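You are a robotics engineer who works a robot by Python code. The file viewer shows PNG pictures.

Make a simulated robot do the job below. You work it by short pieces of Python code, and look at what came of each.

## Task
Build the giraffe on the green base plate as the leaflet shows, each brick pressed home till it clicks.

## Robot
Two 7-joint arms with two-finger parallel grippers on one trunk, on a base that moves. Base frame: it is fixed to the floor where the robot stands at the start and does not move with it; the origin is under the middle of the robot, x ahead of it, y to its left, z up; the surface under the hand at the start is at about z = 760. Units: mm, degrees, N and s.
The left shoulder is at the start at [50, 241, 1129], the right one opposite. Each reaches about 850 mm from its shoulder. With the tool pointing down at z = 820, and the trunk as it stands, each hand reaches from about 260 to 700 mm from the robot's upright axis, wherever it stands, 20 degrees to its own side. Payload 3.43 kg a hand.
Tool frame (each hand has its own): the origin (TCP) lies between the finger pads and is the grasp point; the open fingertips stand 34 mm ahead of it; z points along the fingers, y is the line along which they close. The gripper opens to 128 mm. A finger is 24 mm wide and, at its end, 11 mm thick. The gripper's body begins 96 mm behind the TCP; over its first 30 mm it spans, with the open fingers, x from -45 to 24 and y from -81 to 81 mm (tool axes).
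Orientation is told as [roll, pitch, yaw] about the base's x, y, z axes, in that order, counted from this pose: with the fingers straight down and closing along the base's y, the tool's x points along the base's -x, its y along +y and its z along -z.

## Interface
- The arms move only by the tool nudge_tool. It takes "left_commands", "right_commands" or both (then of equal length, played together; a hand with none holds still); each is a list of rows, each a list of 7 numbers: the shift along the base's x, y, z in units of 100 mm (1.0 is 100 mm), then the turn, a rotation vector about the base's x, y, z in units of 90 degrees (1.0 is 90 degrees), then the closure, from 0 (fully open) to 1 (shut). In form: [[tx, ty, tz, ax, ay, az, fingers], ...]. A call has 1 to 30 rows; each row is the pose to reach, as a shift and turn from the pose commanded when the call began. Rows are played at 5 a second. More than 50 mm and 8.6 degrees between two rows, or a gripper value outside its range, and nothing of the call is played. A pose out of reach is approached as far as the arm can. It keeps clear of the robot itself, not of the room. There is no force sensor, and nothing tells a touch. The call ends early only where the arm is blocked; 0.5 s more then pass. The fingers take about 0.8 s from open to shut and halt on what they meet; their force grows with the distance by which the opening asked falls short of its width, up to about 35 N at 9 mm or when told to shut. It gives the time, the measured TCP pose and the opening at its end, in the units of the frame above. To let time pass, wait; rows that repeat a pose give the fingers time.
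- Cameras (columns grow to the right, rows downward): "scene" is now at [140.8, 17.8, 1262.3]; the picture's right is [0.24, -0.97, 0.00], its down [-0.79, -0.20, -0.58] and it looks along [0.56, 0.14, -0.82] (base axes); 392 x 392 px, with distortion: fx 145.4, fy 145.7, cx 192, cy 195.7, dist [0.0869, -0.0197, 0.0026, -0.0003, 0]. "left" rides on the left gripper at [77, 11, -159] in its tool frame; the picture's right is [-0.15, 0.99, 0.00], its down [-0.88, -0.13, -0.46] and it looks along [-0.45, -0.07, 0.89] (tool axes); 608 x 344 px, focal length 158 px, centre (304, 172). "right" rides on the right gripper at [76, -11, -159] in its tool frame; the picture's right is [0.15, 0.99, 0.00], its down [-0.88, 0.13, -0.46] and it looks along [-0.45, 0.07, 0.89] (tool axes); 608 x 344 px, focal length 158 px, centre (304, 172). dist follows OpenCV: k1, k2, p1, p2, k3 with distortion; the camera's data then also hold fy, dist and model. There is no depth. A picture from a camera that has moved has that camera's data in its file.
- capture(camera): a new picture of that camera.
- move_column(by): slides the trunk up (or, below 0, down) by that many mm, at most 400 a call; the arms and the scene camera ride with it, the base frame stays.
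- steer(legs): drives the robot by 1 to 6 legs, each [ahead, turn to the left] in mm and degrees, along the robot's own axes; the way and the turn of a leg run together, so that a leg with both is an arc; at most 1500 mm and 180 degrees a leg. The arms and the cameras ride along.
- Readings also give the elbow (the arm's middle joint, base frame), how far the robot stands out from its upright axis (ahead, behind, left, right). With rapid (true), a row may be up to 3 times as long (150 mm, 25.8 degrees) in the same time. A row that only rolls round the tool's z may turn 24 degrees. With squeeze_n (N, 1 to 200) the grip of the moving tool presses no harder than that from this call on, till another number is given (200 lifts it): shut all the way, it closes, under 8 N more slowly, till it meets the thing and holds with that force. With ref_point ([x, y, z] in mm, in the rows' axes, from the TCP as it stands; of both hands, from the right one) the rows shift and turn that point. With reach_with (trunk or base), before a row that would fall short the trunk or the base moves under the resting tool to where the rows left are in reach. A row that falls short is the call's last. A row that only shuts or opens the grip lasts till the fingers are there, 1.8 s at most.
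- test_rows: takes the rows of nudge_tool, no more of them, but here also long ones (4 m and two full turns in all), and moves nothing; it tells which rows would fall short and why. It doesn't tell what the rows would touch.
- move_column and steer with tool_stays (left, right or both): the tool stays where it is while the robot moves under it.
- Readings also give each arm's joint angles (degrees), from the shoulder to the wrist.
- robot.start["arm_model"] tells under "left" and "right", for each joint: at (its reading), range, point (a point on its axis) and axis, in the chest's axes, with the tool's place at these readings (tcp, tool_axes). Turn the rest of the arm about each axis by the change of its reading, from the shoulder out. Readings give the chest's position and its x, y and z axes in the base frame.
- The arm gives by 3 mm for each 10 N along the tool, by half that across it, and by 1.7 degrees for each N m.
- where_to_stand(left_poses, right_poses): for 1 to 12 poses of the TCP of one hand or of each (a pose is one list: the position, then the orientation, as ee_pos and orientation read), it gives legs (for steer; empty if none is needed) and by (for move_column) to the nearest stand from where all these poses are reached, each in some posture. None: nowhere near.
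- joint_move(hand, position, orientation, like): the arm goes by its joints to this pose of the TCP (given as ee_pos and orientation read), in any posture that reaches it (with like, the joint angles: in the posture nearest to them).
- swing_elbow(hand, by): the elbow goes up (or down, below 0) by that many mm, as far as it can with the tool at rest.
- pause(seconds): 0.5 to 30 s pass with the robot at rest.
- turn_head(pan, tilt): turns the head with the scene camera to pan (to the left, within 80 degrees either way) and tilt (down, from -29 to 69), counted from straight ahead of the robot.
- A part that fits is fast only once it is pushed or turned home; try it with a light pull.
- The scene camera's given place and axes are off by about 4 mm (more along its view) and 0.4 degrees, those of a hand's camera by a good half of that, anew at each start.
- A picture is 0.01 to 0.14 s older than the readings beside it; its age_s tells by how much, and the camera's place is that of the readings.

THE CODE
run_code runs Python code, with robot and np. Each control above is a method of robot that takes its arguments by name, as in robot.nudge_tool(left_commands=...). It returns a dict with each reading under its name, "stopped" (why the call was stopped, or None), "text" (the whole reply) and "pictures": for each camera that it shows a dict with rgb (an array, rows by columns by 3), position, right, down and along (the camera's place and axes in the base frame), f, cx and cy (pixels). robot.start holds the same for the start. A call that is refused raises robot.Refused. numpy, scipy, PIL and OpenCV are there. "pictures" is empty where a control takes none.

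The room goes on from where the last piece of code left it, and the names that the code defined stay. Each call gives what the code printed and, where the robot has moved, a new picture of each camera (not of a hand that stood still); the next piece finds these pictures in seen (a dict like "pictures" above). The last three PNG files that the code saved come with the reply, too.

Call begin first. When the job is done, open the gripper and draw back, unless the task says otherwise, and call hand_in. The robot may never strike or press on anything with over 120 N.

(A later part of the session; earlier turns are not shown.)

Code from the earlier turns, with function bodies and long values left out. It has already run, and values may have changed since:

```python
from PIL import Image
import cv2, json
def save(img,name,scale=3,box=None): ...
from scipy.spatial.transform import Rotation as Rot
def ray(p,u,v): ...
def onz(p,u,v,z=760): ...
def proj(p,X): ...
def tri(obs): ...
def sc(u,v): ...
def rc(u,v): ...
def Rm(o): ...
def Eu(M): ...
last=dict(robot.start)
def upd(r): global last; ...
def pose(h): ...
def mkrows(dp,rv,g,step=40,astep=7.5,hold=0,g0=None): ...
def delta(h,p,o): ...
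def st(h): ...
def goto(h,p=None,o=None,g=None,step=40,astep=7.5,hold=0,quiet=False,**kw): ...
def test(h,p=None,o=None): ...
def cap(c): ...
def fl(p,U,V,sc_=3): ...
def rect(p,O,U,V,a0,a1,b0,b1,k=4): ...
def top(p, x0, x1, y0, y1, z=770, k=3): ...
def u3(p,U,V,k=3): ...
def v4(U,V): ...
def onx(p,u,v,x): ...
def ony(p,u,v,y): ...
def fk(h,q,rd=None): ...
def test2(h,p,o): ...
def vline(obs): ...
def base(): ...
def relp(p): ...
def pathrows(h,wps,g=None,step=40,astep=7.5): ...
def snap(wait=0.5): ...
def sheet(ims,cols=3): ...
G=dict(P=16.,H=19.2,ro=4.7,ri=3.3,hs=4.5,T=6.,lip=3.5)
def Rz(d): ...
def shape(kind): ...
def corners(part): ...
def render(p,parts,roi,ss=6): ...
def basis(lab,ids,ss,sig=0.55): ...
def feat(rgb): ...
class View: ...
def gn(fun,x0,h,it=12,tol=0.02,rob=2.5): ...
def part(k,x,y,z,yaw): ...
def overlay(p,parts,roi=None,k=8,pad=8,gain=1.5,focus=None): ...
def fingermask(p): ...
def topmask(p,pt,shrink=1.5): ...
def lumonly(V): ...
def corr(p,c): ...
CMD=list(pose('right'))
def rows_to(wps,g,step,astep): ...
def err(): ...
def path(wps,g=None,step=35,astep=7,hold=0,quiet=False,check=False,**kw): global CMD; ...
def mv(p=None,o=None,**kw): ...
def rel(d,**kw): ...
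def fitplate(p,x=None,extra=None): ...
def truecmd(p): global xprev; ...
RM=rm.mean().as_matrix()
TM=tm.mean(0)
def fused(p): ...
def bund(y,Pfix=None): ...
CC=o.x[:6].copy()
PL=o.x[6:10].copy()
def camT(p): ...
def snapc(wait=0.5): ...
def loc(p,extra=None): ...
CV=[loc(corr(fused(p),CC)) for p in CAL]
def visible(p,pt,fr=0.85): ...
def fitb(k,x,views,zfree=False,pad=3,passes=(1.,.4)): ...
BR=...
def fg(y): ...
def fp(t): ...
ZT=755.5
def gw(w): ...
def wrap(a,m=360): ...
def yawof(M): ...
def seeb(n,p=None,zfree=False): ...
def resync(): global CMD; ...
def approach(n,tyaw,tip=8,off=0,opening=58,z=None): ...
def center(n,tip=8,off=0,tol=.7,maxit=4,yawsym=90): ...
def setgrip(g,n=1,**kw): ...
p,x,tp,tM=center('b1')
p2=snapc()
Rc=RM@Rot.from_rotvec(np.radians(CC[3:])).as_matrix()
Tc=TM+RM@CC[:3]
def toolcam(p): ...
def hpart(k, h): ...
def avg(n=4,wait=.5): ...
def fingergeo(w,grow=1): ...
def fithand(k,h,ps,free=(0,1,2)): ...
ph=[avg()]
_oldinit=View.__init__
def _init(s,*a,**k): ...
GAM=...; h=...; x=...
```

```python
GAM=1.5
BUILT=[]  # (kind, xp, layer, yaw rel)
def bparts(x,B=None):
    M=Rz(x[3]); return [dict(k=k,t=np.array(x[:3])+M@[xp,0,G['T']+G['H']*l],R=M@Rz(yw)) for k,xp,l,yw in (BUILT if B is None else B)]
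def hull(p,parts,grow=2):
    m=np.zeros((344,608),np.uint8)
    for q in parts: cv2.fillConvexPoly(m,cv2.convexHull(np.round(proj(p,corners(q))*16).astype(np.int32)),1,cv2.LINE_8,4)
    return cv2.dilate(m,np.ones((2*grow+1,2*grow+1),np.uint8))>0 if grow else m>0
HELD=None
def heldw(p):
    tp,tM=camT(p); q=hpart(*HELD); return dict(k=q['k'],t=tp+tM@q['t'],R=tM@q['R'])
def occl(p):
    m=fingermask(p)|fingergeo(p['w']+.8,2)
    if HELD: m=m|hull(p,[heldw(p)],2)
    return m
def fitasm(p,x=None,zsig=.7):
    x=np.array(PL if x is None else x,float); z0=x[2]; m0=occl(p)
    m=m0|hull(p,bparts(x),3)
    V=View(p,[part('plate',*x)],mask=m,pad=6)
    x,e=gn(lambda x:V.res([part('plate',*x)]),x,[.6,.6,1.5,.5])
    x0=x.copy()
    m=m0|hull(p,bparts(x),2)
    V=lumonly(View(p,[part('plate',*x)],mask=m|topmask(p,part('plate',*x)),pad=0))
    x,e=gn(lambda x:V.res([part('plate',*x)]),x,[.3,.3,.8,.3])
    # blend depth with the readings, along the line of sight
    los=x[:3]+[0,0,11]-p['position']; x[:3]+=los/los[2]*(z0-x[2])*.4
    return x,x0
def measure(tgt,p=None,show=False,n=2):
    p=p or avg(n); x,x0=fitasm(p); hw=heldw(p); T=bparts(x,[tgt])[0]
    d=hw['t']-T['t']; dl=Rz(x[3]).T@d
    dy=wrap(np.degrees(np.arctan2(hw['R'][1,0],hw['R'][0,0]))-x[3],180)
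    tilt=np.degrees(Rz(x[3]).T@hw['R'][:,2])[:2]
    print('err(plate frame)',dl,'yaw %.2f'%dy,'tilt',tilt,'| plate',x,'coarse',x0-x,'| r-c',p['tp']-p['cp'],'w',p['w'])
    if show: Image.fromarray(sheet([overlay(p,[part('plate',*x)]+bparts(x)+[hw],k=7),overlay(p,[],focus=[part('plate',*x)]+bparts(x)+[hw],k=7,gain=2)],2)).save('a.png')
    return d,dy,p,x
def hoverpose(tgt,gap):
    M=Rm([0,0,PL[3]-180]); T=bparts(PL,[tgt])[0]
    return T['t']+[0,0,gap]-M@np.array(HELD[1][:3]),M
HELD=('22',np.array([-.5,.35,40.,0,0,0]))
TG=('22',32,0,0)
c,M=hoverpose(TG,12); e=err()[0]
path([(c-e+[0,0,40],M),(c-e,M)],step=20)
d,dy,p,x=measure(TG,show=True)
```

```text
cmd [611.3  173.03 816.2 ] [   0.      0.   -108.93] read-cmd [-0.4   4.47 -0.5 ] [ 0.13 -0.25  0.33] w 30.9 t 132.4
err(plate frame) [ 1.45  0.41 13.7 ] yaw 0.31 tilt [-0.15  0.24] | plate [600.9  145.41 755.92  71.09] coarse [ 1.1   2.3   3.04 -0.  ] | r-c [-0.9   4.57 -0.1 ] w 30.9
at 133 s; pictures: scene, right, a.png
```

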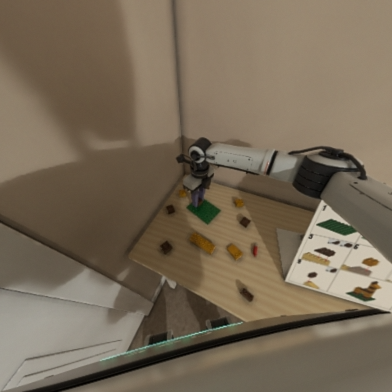

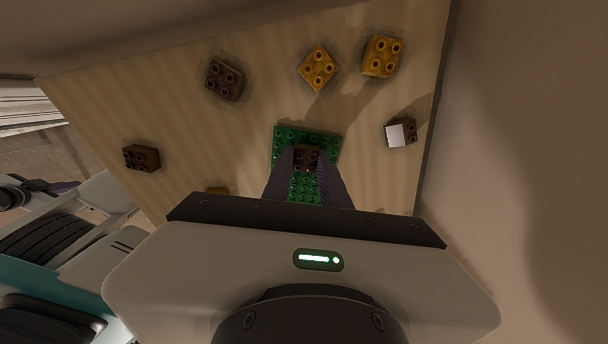

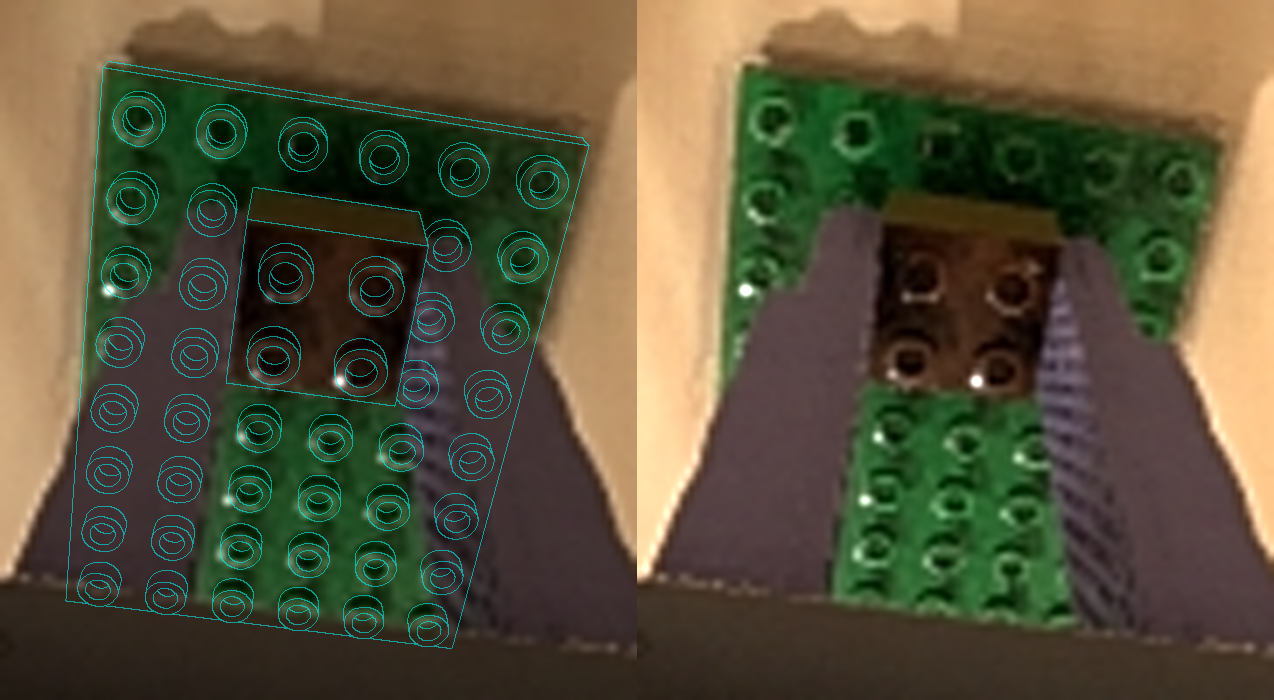

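```python
def servo(tgt,gap=6.3,tol=.35,maxit=8,gain=.8,show=True):
    for i in range(maxit):
        d,dy,p,x=measure(tgt,show=False)
        dz=gap-d[2]
        if np.abs(d[:2]).max()<tol and abs(dz)<1.1 and abs(dy)<.5: break
        if i==maxit-1: print('not converged'); break
        mv(CMD[0]+[-d[0]*gain,-d[1]*gain,dz*(.9 if abs(dz)>2 else .5)],Rz(-dy if abs(dy)>.3 else 0)@CMD[1],quiet=True,step=8)
    return d,dy,p,x
d,dy,p,x=servo(TG)
```

```text
err(plate frame) [ 1.39  0.28 13.68] yaw 0.30 tilt [-0.15  0.24] | plate [600.89 145.44 756.04  71.09] coarse [0.98 1.92 2.45 0.08] | r-c [-0.8   4.47  0.  ] w 30.9
err(plate frame) [-0.21 -1.55  6.69] yaw 0.33 tilt [-0.14  0.21] | plate [600.83 144.83 756.01  71.  ] coarse [1.3  2.62 3.38 0.09] | r-c [ 1.85  2.8  -0.06] w 30.9
err(plate frame) [-0.36 -0.14  6.48] yaw -0.24 tilt [-0.13  0.24] | plate [600.69 145.82 756.05  71.11] coarse [1.3  2.48 3.16 0.  ] | r-c [ 0.87  3.44 -0.77] w 30.9
err(plate frame) [-0.4  -0.02  5.36] yaw -0.13 tilt [-0.14  0.25] | plate [600.3  145.11 756.05  71.03] coarse [1.16 2.23 2.79 0.09] | r-c [ 0.48  2.33 -1.68] w 30.9
err(plate frame) [ 0.15 -0.8   4.91] yaw -0.22 tilt [-0.11  0.28] | plate [600.49 144.43 755.68  71.1 ] coarse [ 1.29  2.56  2.84 -0.05] | r-c [ 1.29  2.32 -2.95] w 30.9
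err(plate frame) [ 1.06 -0.23  6.11] yaw -0.23 tilt [-0.09  0.24] | plate [600.09 145.39 756.28  71.1 ] coarse [1.42 2.29 2.96 0.06] | r-c [ 1.13  3.33 -2.24] w 30.9
err(plate frame) [-0.17 -0.07  6.73] yaw -0.18 tilt [-0.12  0.27] | plate [599.82 145.81 756.29  71.04] coarse [ 1.27  2.54  3.39 -0.04] | r-c [ 0.68  4.17 -1.14] w 30.9
at 140 s; pictures: scene, right
```

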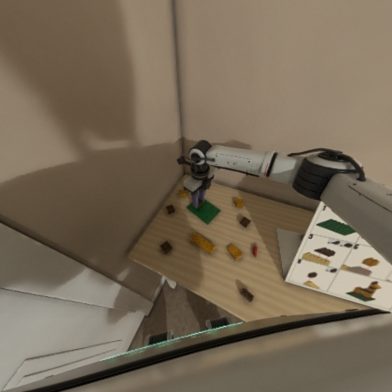

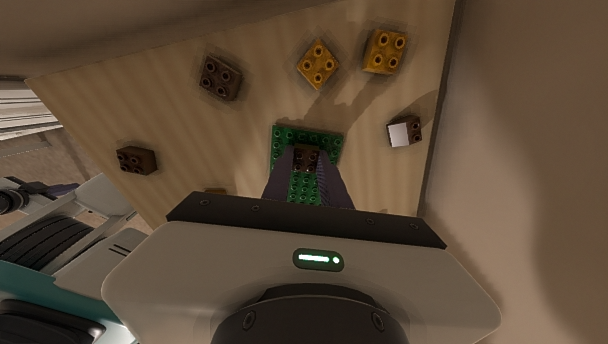

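```python
z0=CMD[0][2]
for s_ in (3,2,2,2):
    rel([0,0,-s_],quiet=True); print('down',z0-CMD[0][2],end=' '); d,dy,p,x=measure(TG,show=True)
```

```text
down 3.0 err(plate frame) [0.46 0.77 4.24] yaw -0.10 tilt [-0.13  0.26] | plate [600.7  144.21 755.79  71.  ] coarse [1.44 2.87 3.5  0.11] | r-c [ 0.98  2.97 -1.24] w 30.9
down 5.0 err(plate frame) [-0.49 -0.07  2.76] yaw -0.43 tilt [-0.23  0.25] | plate [600.72 144.59 755.6   71.26] coarse [ 1.08  2.23  2.48 -0.16] | r-c [ 1.48  1.57 -1.34] w 30.9
down 7.0 err(plate frame) [-0.53 -0.08  2.13] yaw -0.54 tilt [-0.09  0.2 ] | plate [600.81 144.18 755.32  71.32] coarse [ 1.08  2.31  2.52 -0.2 ] | r-c [1.48 1.57 0.16] w 30.9
down 9.0 err(plate frame) [-0.38 -0.06  1.97] yaw -0.46 tilt [-0.08  0.2 ] | plate [600.61 144.33 756.02  71.24] coarse [ 1.19  2.42  2.72 -0.07] | r-c [1.28 2.07 3.26] w 30.9
at 144 s; pictures: scene, right, a.png
```

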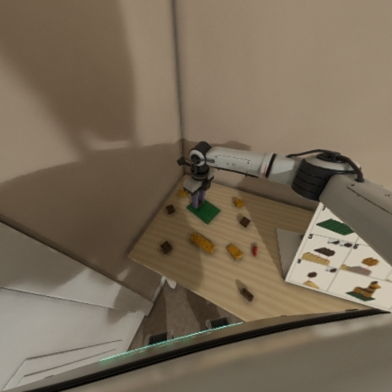

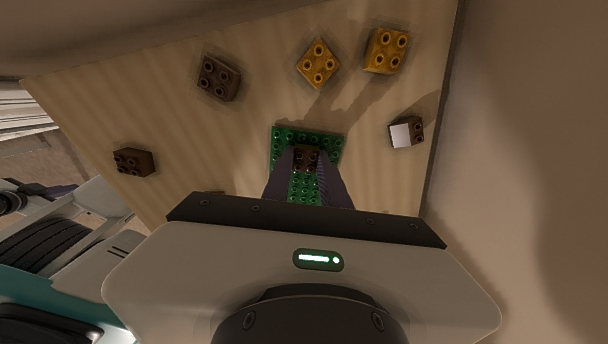

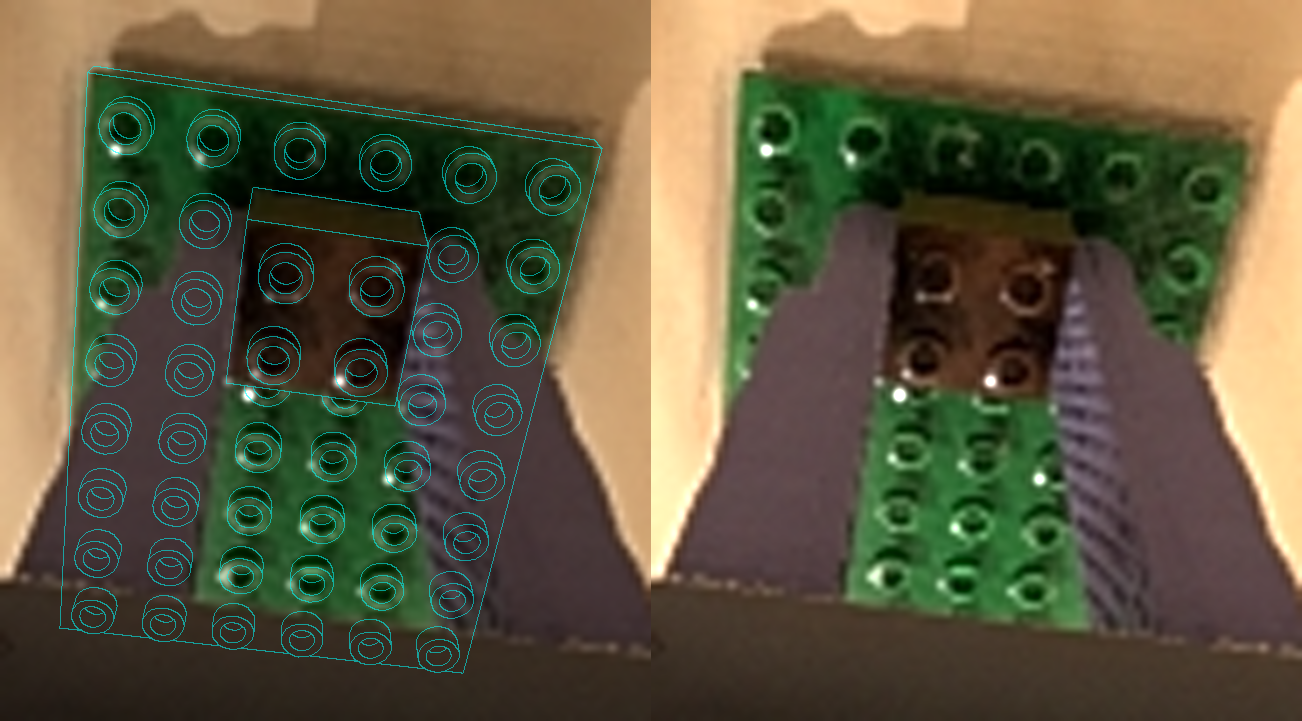

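```python
for s_ in (2,2,2,2):
    rel([0,0,-s_],quiet=True); print('down',z0-CMD[0][2],end=' '); d,dy,p,x=measure(TG,show=True)
    print('   hand',fithand('22',HELD[1],[p],(0,1))[0], last['right_ee_pos'],last['right_orientation'])
```

```text
down 11.0 err(plate frame) [-0.27  0.02  2.18] yaw -0.52 tilt [-0.18  0.1 ] | plate [600.74 143.9  756.13  71.28] coarse [ 0.98  2.4   2.71 -0.14] | r-c [1.38 2.07 5.16] w 30.9
   hand [-0.46  0.51 40.    0.    0.    0.  ] [610.4, 174.5, 804.7] [0.1, 0.1, -109.2]
down 13.0 err(plate frame) [-0.23  0.02  2.26] yaw -0.52 tilt [-0.25  0.02] | plate [600.71 143.9  756.    71.29] coarse [ 1.04  2.45  2.76 -0.14] | r-c [1.38 1.97 7.16] w 30.9
   hand [-0.46  0.52 40.    0.    0.    0.  ] [610.4, 174.4, 804.7] [0.0, 0.2, -109.2]
down 15.0 err(plate frame) [-0.24  0.02  2.24] yaw -0.52 tilt [-0.26  0.02] | plate [600.7  143.92 756.02  71.28] coarse [ 0.93  2.26  2.54 -0.13] | r-c [1.38 1.97 9.16] w 30.9
   hand [-0.46  0.48 40.    0.    0.    0.  ] [610.4, 174.4, 804.7] [0.0, 0.2, -109.2]
down 17.0 err(plate frame) [-0.19 -0.01  2.29] yaw -0.54 tilt [-0.27  0.02] | plate [600.65 143.86 756.01  71.31] coarse [ 1.14  2.53  2.91 -0.16] | r-c [ 1.38  1.97 11.16] w 30.9
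   hand [-0.46  0.55 40.    0.    0.    0.  ] [610.4, 174.4, 804.7] [0.0, 0.2, -109.2]
at 147 s; pictures: scene, a.png
```

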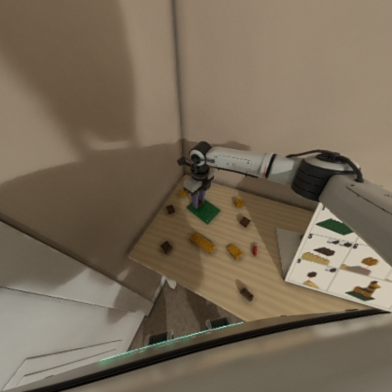

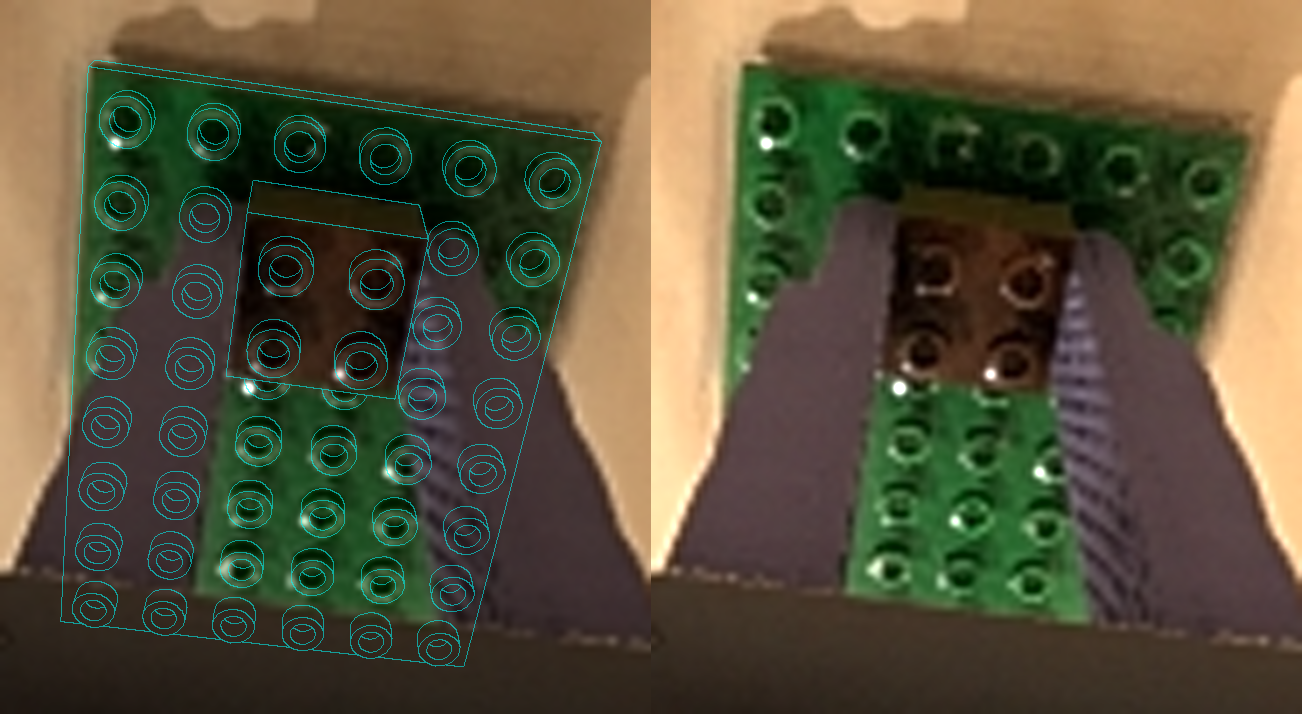

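```python
rel([0,0,11.5],step=6); setgrip(gw(60),1); rel([0,0,40],step=15)
HELD=None; BUILT=[TG]
def gapfit(views,idx=-1,free=(2,),show=True,B=None):
    B=list(BUILT if B is None else B); 
    xs=[fitasm(p)[0] for p in views]
    def parts(x,y):
        Ps=bparts(x,B); q=Ps[idx]; g=np.zeros(6); g[list(free)]=y
        q['t']=q['t']+Rz(x[3])@g[:3]; q['R']=Rz(x[3])@Rot.from_rotvec(np.radians(g[3:])).as_matrix()@Rz(-x[3])@q['R']; return Ps
    y0=np.zeros(len(free)); hs=np.array([.3,.3,.4,1,1,1])[list(free)]
    Vs=[View(p,[part('plate',*x)]+parts(x,y0),focus=[parts(x,y0)[idx]],mask=occl(p),pad=4) for p,x in zip(views,xs)]
    for V,x in zip(Vs,xs):
        print('  single',gn(lambda y:V.res([part('plate',*x)]+parts(x,y)),y0,hs)[0],'plate',x)
    y,e=gn(lambda y:np.concatenate([V.res([part('plate',*x)]+parts(x,y)) for V,x in zip(Vs,xs)]),y0,hs); print('joint',y,e)
    if show:
        ims=[]
        for p,x in zip(views,xs):
            Ps=parts(x,0*y); im=overlay(p,[part('plate',*x)]+Ps,focus=[Ps[idx]],k=10,pad=10,gain=2)
            ims.append(im)
        for p,x in zip(views,xs): ims.append(overlay(p,[],focus=[parts(x,0*y)[idx]],k=10,pad=10,gain=2.5))
        Image.fromarray(sheet(ims,len(views))).save('a.png')
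    return y
setgrip(0)
GV=[]
for p_,o_ in [([520,190,835],[0,0,-108.9]),([500,150,830],[0,-15,-108.9]),([680,120,840],[0,0,-108.9])]:
    mv(p_,o_,check=True); GV.append(avg(3))
gapfit(GV)
```

```text
cmd [609.02 172.43 805.04] [   0.      0.   -109.25] read-cmd [ 2.48  2.17 -0.94] [ 0.09 -0.03  0.25] w 30.9 t 148.2
cmd [609.02 172.43 805.04] [   0.      0.   -109.25] read-cmd [ 2.78  1.77 -0.94] [ 0.09 -0.03 -0.05] w 59.9 t 149.2
cmd [609.02 172.43 845.04] [   0.      0.   -109.25] read-cmd [ 0.58  2.27 -0.64] [ 0.19 -0.07 -0.05] w 59.8 t 150.2
cmd [609.02 172.43 845.04] [   0.      0.   -109.25] read-cmd [ 0.68  2.47 -0.64] [ 0.19 -0.07 -0.05] w 127.7 t 151.1
cmd [520. 190. 835.] [   0.     0.  -108.9] read-cmd [-0.1  3.4 -2.3] [ 0.22 -0.29  0.2 ] w 127.7 t 152.1
cmd [500. 150. 830.] [   0.   -15.  -108.9] read-cmd [ 1.2  2.6 -2.1] [ 0.32 -0.31  0.05] w 127.7 t 153.6
cmd [680. 120. 840.] [   0.     0.  -108.9] read-cmd [-1.6  1.9 -0.5] [0.25 0.12 0.2 ] w 127.7 t 155.9
  single [3.17] plate [600.21 144.59 755.72  71.4 ]
  single [2.95] plate [599.84 143.82 755.52  71.44]
  single [3.5] plate [599.41 144.14 755.87  71.36]
joint [3.02] 0.3829675551910158
at 156 s; pictures: scene, right, a.png
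```

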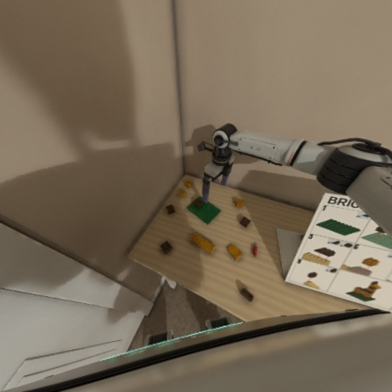

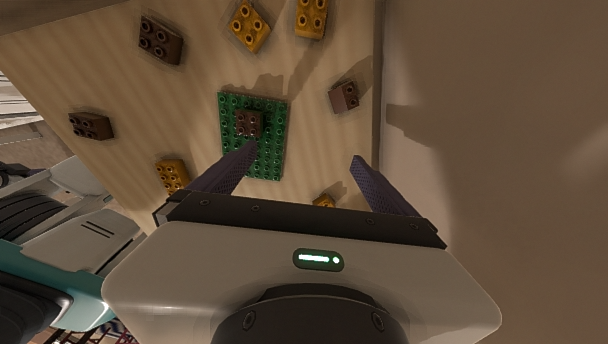

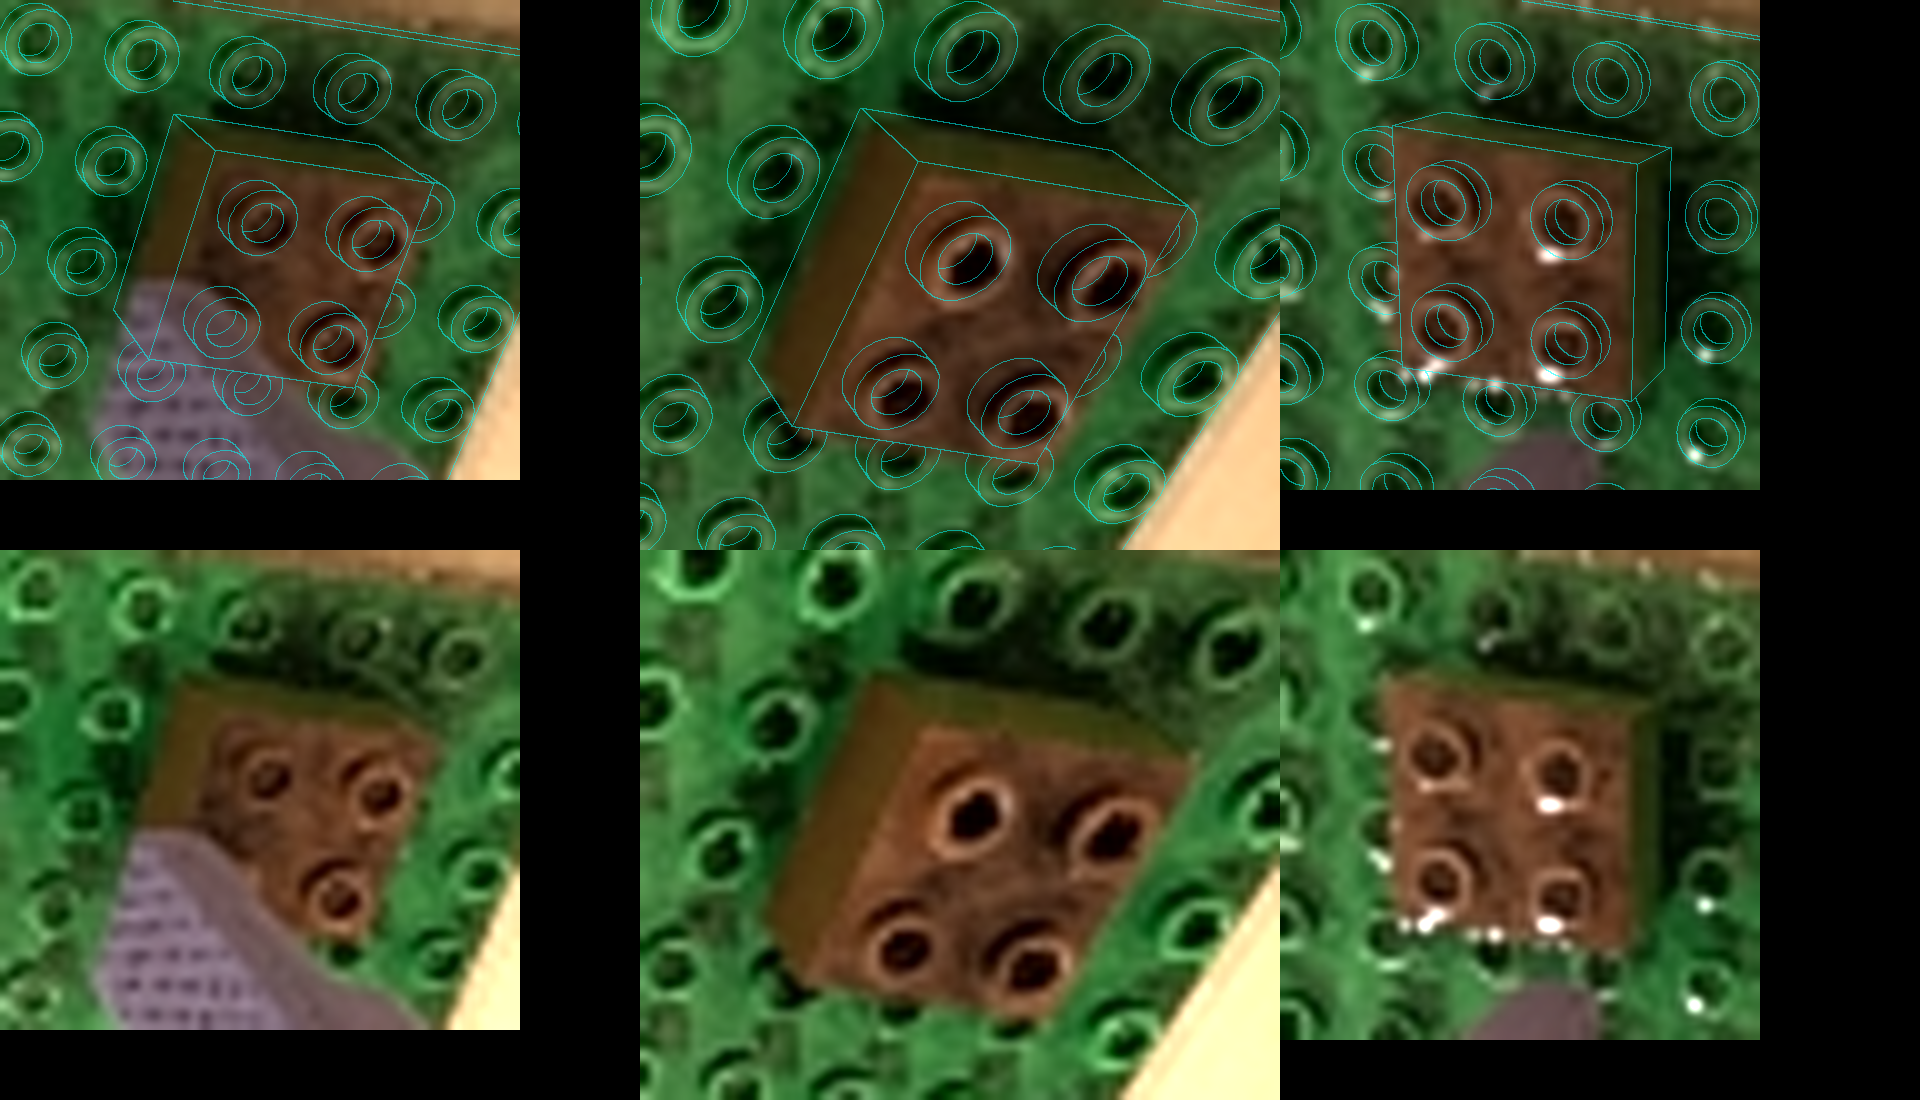

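```python
y=gapfit(GV,free=(0,1,2,5),show=False)
y=gapfit(GV,free=(0,1,2,3,4,5),show=False)
```

```text
single [-1.26 -2.43 -1.19  0.63] plate [600.21 144.59 755.72  71.4 ]
  single [-0.6  -1.37  0.98  0.31] plate [599.84 143.82 755.52  71.44]
  single [-0.21  0.09  2.84  0.38] plate [599.41 144.14 755.87  71.36]
joint [ 0.02 -0.04  3.17  0.32] 0.3819716582188397
  single [ 0.27 -1.14  1.72 -1.19 -1.81  1.1 ] plate [600.21 144.59 755.72  71.4 ]
  single [-0.7  -1.96  1.09 -2.4   0.33  0.8 ] plate [599.84 143.82 755.52  71.44]
  single [-0.46  0.65  2.31  1.06  0.47  0.41] plate [599.41 144.14 755.87  71.36]
joint [ 0.02 -0.54  3.03 -1.46 -0.06  0.63] 0.3808688834344105
at 156 s; pictures: none, as the robot has not moved
```

```python
PL=np.array([599.8,144.2,755.5,71.4])
def overtop(xp,ztop,clear=4,yp=0):
    M=Rm([0,0,PL[3]-180]); c=PL[:3]+Rz(PL[3])@[xp,yp,0]; c[2]=ztop+34+clear; return c,M
def toolpos(p=None):
    p=p or avg(2); x,_=fitasm(p); tp,tM=camT(p); return tp+PL[:3]-x[:3],x,p
c,M=overtop(32,ZT+6.4+19.2+4.6+3)
path([(c+[0,-3,30],M)],g=1,hold=2); path([(c+[0,-3,1],M)],step=15)
for i in range(2):
    t,x,p=toolpos(); print(t-c,x); mv(CMD[0]+(c-t),quiet=True)
t,x,p=toolpos(); print(t-c,x); z0=CMD[0][2]; t0=t.copy()
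for s_ in (6,4,4,3):
    rel([0,0,-s_],quiet=True,step=4); t,x,p=toolpos(); print('down',z0-CMD[0][2],'moved',t-t0,'over',round(z0-CMD[0][2]+t[2]-t0[2],1),last['right_ee_pos'],last['right_orientation'],last['chest position'])
```

```text
cmd [610.01 171.53 856.7 ] [   0.     0.  -108.6] read-cmd [-0.71  1.17 -2.  ] [0.  0.  0.2] w 0.2 t 158.0
cmd [610.01 171.53 827.7 ] [   0.     0.  -108.6] read-cmd [ 0.79  0.17 -1.4 ] [0.  0.  0.2] w 0.2 t 158.8
[ 0.96 -2.37 -1.06] [599.82 144.35 755.89  71.48]
[ 0.99 -2.22 -0.74] [598.63 147.74 756.24  71.6 ]
[0.22 0.13 0.58] [597.77 148.2  756.27  71.6 ]
down 6.0 moved [ 0.17 -0.47 -1.73] over 4.3 [609.4, 179.7, 825.3] [-0.1, 0.0, -108.5] [92.5, -37.5, 1178.5]
down 10.0 moved [ 0.15 -0.41 -4.45] over 5.5 [609.2, 179.4, 822.8] [0.0, 0.0, -108.5] [92.3, -37.6, 1178.5]
down 14.0 moved [ 0.06 -0.47 -4.45] over 9.5 [609.2, 179.4, 822.8] [0.0, 0.1, -108.5] [93.2, -39.5, 1177.9]
down 17.0 moved [-0.03 -0.5  -4.78] over 12.2 [609.1, 179.5, 822.8] [0.2, 0.1, -108.5] [93.0, -39.6, 1177.9]
at 165 s; pictures: scene, right
```

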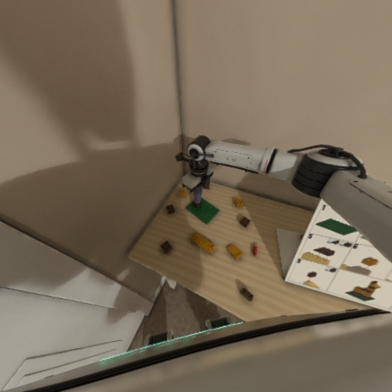

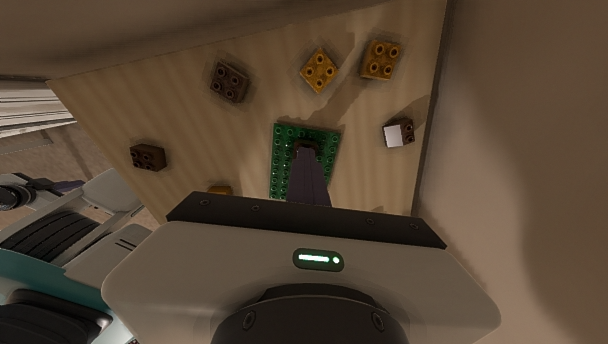

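```python
rel([0,0,14],step=6); rel([0,0,30],step=15); setgrip(0)
PL=np.array([598,148.2,755.5,71.6])
def lookaround(poses=(([520,150,835],[0,0,-108.9]),([500,150,830],[0,-15,-108.9]),([690,110,840],[0,0,-108.9]))):
    out=[]
    for p_,o_ in poses:
        mv(p_,o_,check=True,quiet=True); out.append(avg(3))
    return out
GV=lookaround(); gapfit(GV)
```

```text
cmd [608.05 176.12 826.5 ] [   0.     0.  -108.6] read-cmd [ 1.25  2.78 -1.8 ] [-0.03 -0.09  0.1 ] w 0.2 t 166.3
cmd [608.05 176.12 856.5 ] [   0.     0.  -108.6] read-cmd [ 1.35  1.38 -1.8 ] [ 0.06 -0.13 -0.  ] w 0.2 t 167.1
cmd [608.05 176.12 856.5 ] [   0.     0.  -108.6] read-cmd [ 1.85  1.48 -1.6 ] [ 0.06 -0.13  0.1 ] w 128.4 t 168.6
  single [0.19] plate [598.36 148.91 756.14  71.74]
  single [0.36] plate [597.83 148.87 756.42  71.67]
  single [0.54] plate [597.24 148.69 755.51  71.72]
joint [0.36] 0.3427661605653025
at 174 s; pictures: scene, right, a.png
```

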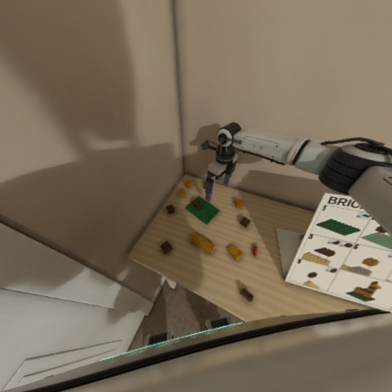

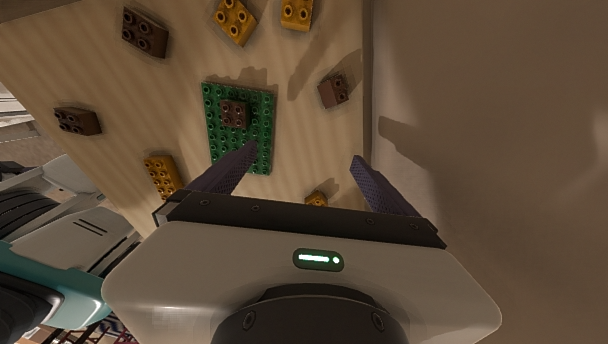

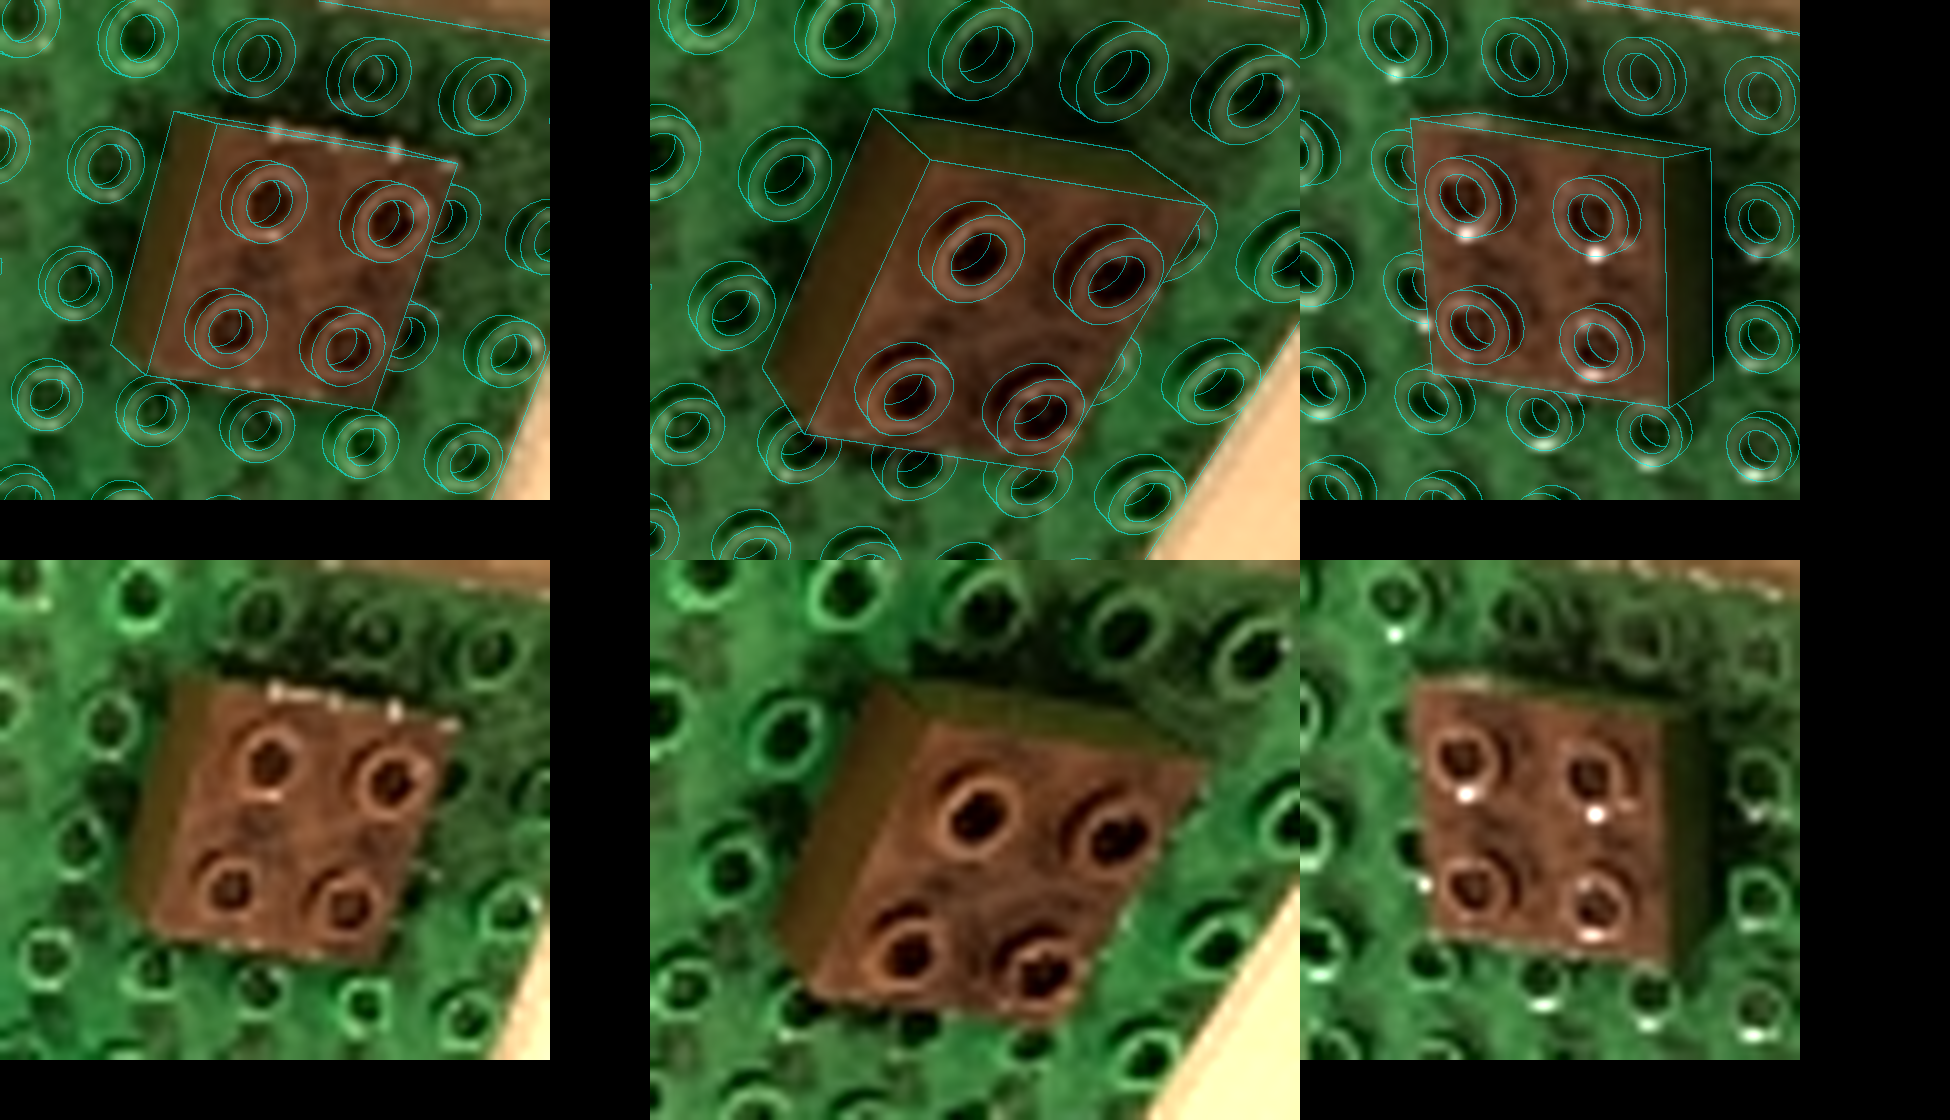

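```python
PL=np.array([597.8,148.8,755.5,71.7]); TIP=37.
def center(n,tip=9,off=0,tol=.9,maxit=3,yawsym=90):
    for i in range(maxit+1):
        p,x,tp,tM,e=seeb(n); BR[n]=(BR[n][0],x)
        want=np.array([x[0],x[1],ZT+TIP+tip])+tM[:,0]*off
        d=want-tp; dy=wrap(x[3]-yawof(tM),yawsym)
        print(n,'brick',x,'e',round(e,3),'d',d,'dyaw',round(dy,2))
        if (np.abs(d[:2]).max()<tol and abs(d[2])<1.2 and abs(dy)<2.5) or i==maxit: break
        Mn=Rz(dy if (i==0 or abs(dy)>2.5) else 0)@CMD[1]
        if d[2]<-10: path([(CMD[0]+[d[0],d[1],-3],Mn),(CMD[0]+d,Mn)],step=12,quiet=True)
        else: mv(CMD[0]+d*.8,Mn,quiet=True)
    return p,x,tp,tM
def pick(n,tyaw,tip=9,off=0,opening=56,lift=60,zsafe=None,yawsym=90):
    global HELD
    k,x=BR[n]; M=Rm([0,0,tyaw]); c=np.array([x[0],x[1],ZT+TIP+tip])+M[:,0]*off
    zs=max(CMD[0][2],c[2]+40) if zsafe is None else zsafe
    if abs(CMD[0][2]-zs)>3: mv([CMD[0][0],CMD[0][1],zs],quiet=True)
    mv([c[0],c[1],zs],M,g=gw(opening),check=True,quiet=True,astep=8)
    if zs>c[2]+41: mv(c+[0,0,35],M,check=True,quiet=True)
    p,x,tp,tM=center(n,tip,off,yawsym=yawsym)
    setgrip(1,2); p2=avg(2); tz=[tp[2],camT(p2)[0][2]]
    ry=wrap(np.round((yawof(tM)+180-x[3])/90)*90) if k!='22' else 0
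    HELD=(k,np.array([-off,.4,np.mean(tz)-ZT,0,0,ry]))
    rel([0,0,lift],step=20,quiet=True); ph=avg(3)
    h,e=fithand(k,HELD[1],[ph],(0,1)); HELD=(k,h); print('tz',tz,'held',h,round(e,3),'w',ph['w'])
    Image.fromarray(sheet([overlay(toolcam(ph),[hpart(k,h)],pad=14,k=10),overlay(toolcam(ph),[],focus=[hpart(k,h)],pad=14,k=10,gain=2.2)],2)).save('h.png')
    return ph
ph=pick('b4',-114.6,zsafe=860)
```

```text
b4 brick [379.5  209.62 755.5  -25.06] e 0.25 d [  0.73  -4.92 -33.93] dyaw -0.42
b4 brick [378.72 209.61 755.5  -23.98] e 0.357 d [-1.04  2.72  2.55] dyaw 0.66
b4 brick [379.43 208.47 755.5  -23.66] e 0.341 d [-0.3   0.05 -0.84] dyaw 0.94
cmd [378.33 206.27 804.61] [   0.      0.   -115.02] read-cmd [ 1.37  1.53 -2.61] [0.   0.   0.42] w 30.5 t 181.8
tz [np.float64(802.3382131181082), np.float64(802.3360954991196)] held [ 0.04  0.1  46.84  0.    0.    0.  ] 0.138 w 30.5
at 184 s; pictures: scene, right, h.png
```

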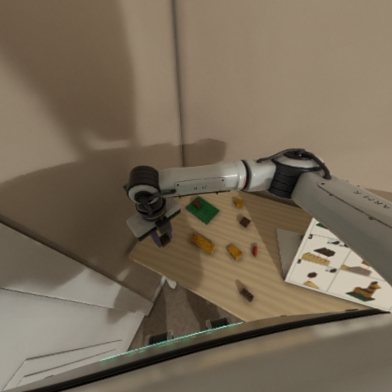

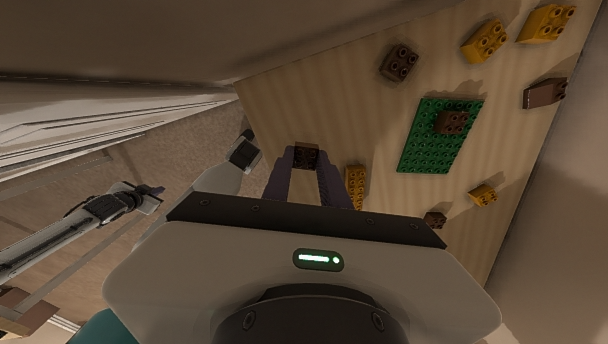

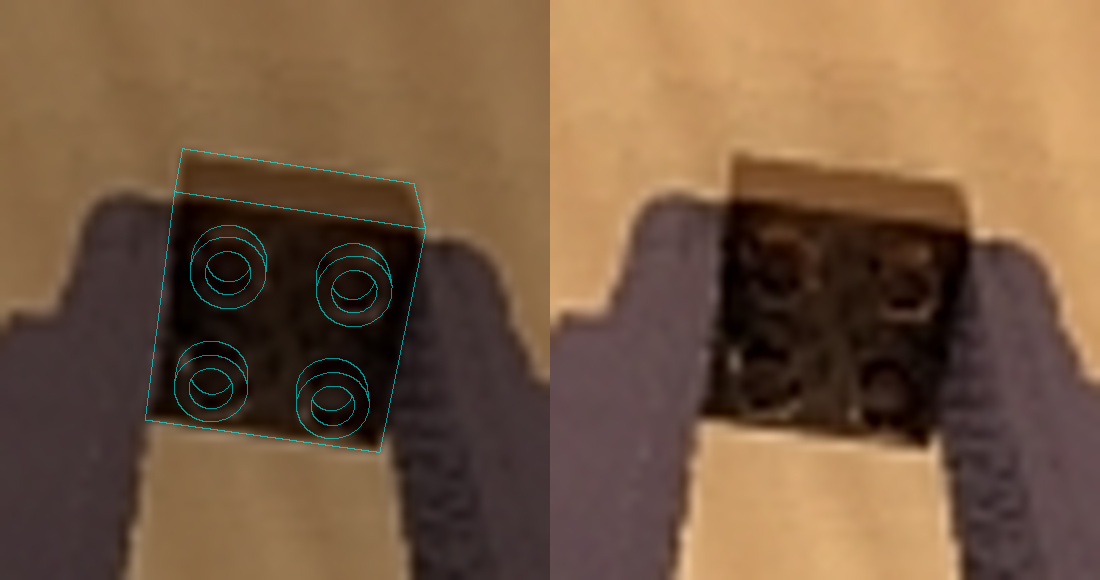

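```python
HELD[1][1]=.3
def hover(tgt,gap=14,up=45):
    c,M=hoverpose(tgt,gap); e=err()[0]*.7
    zs=max(CMD[0][2],c[2]+up)
    if zs>CMD[0][2]+3: mv([CMD[0][0],CMD[0][1],zs],quiet=True)
    mv([c[0]-e[0],c[1]-e[1],zs],M,check=True,quiet=True,astep=8)
    e=err()[0]; mv(c-e,M,step=15)
TG=('22',-32,0,0)
hover(TG)
d,dy,p,x=measure(TG,show=True)
d,dy,p,x=servo(TG,gap=6.8,tol=.45)
```

```text
cmd [584.76 112.27 827.67] [   0.     0.  -108.3] read-cmd [ 1.24  2.73 -1.77] [ 0.22 -0.28  0.1 ] w 30.5 t 187.2
err(plate frame) [-3.39 -0.27 16.91] yaw 0.21 tilt [-0.25  0.13] | plate [597.43 149.01 755.81  71.58] coarse [0.62 0.47 3.63 0.03] | r-c [ 1.34  2.53 -1.77] w 30.5
err(plate frame) [-3.37 -0.27 17.18] yaw 0.14 tilt [-0.25  0.13] | plate [597.48 149.01 755.64  71.65] coarse [ 0.62  0.38  4.09 -0.02] | r-c [ 1.44  2.53 -1.67] w 30.5
err(plate frame) [-0.74  0.07  7.82] yaw 0.18 tilt [-0.24  0.14] | plate [597.3  149.44 755.73  71.67] coarse [ 0.5   0.37  3.99 -0.02] | r-c [ 1.8   3.4  -1.73] w 30.5
err(plate frame) [0.02 0.8  6.55] yaw 0.19 tilt [-0.26  0.21] | plate [598.44 148.68 755.71  71.66] coarse [ 0.58  0.54  3.55 -0.01] | r-c [ 2.16  2.66 -2.62] w 30.5
err(plate frame) [-0.05 -0.91  7.6 ] yaw 0.27 tilt [-0.29  0.15] | plate [597.31 149.15 756.3   71.56] coarse [0.59 0.43 3.48 0.12] | r-c [ 1.06  2.58 -0.45] w 30.5
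err(plate frame) [-0.03  0.79  6.45] yaw 0.21 tilt [-0.29  0.19] | plate [597.83 149.32 755.54  71.66] coarse [0.56 0.52 3.45 0.03] | r-c [ 0.74  3.11 -2.25] w 30.5
err(plate frame) [-0.11 -0.82  6.44] yaw 0.23 tilt [-0.28  0.16] | plate [597.22 148.99 755.83  71.64] coarse [0.68 0.53 3.55 0.1 ] | r-c [ 1.43  2.39 -2.62] w 30.5
err(plate frame) [-0.88 -0.11  7.36] yaw 0.18 tilt [-0.35  0.18] | plate [598.16 149.79 755.52  71.66] coarse [ 0.53  0.45  3.63 -0.05] | r-c [ 1.73  2.1  -1.6 ] w 30.5
err(plate frame) [0.51 0.38 6.95] yaw 0.20 tilt [-0.36  0.17] | plate [598.8  149.14 755.77  71.65] coarse [0.56 0.63 2.88 0.04] | r-c [ 2.19  2.3  -1.22] w 30.5
not converged
at 195 s; pictures: scene, right, a.png
```

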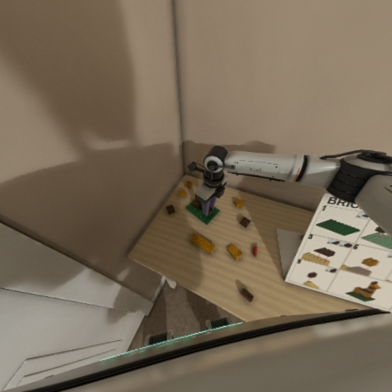

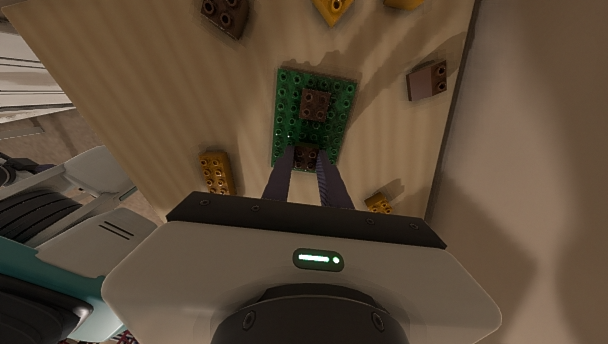

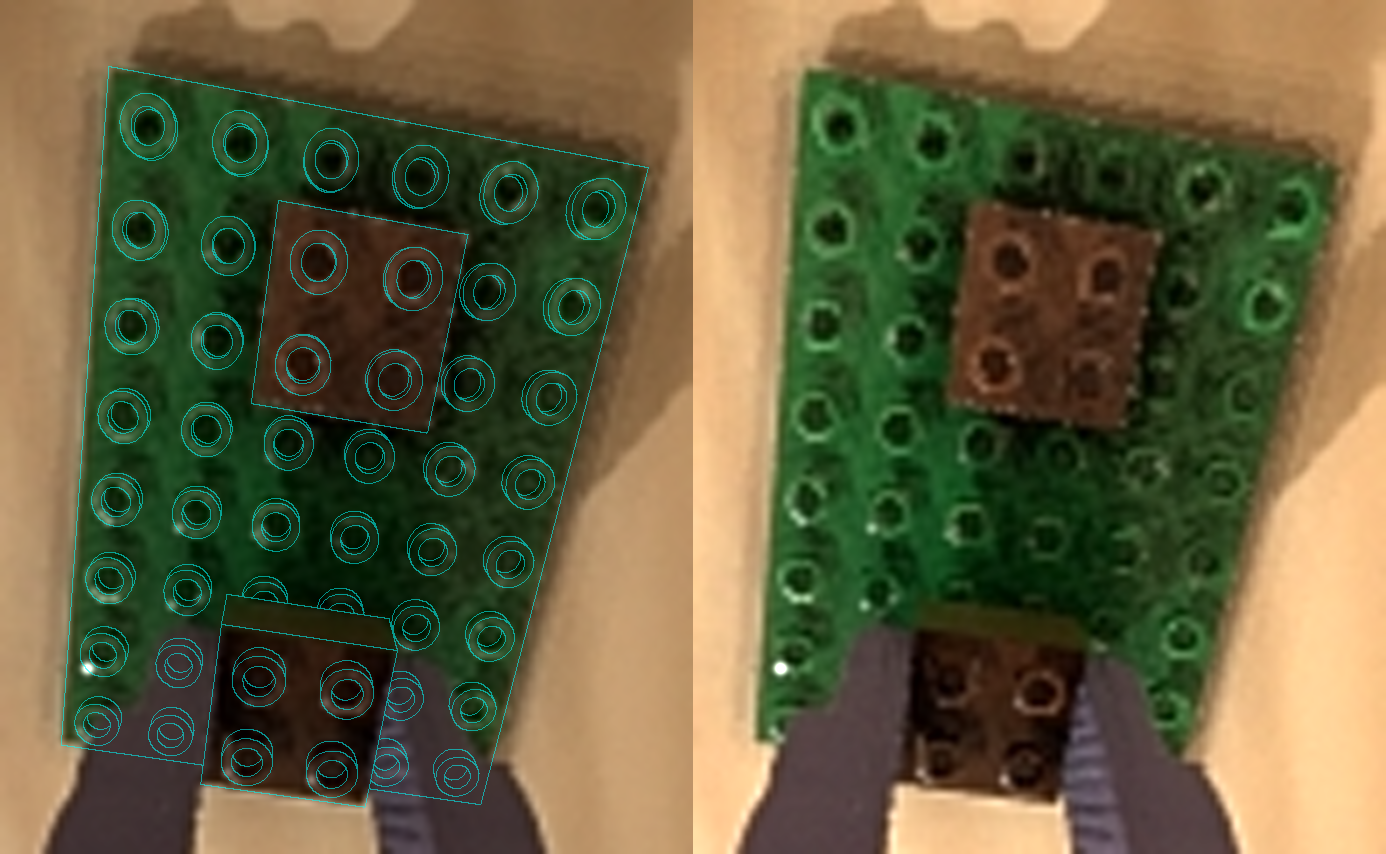

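```python
def descend(tgt,steps,d0):
    z0=CMD[0][2]
    for s_ in steps:
        rel([0,0,-s_],quiet=True,step=4); dn=z0-CMD[0][2]; print('down %.1f'%dn,end=' '); d,dy,p,x=measure(tgt,show=False)
        print('     over %.1f'%(dn-(d0[2]-d[2])))
    return d,dy,p,x
d0=d; rel(-np.r_[d[:2],0]*.4,quiet=True)
d,dy,p,x=descend(TG,(3,2,2),d0)
```

```text
down 3.0 err(plate frame) [0.3  0.34 3.59] yaw 0.23 tilt [-0.25  0.22] | plate [597.71 149.59 755.82  71.6 ] coarse [0.57 0.71 3.18 0.  ] | r-c [ 1.01  3.14 -2.12] w 30.5
     over -0.4
down 5.0 err(plate frame) [-0.04  0.11  2.95] yaw -0.53 tilt [-0.36  0.2 ] | plate [597.41 149.93 756.01  72.44] coarse [0.56 0.58 2.74 0.  ] | r-c [1.31 3.04 0.58] w 30.5
     over 1.0
down 7.0 err(plate frame) [-0.05 -0.01  2.96] yaw -0.44 tilt [-0.25  0.22] | plate [597.49 149.96 755.83  72.35] coarse [0.66 0.57 3.18 0.1 ] | r-c [1.41 3.14 2.38] w 30.5
     over 3.0
at 199 s; pictures: scene, right
```

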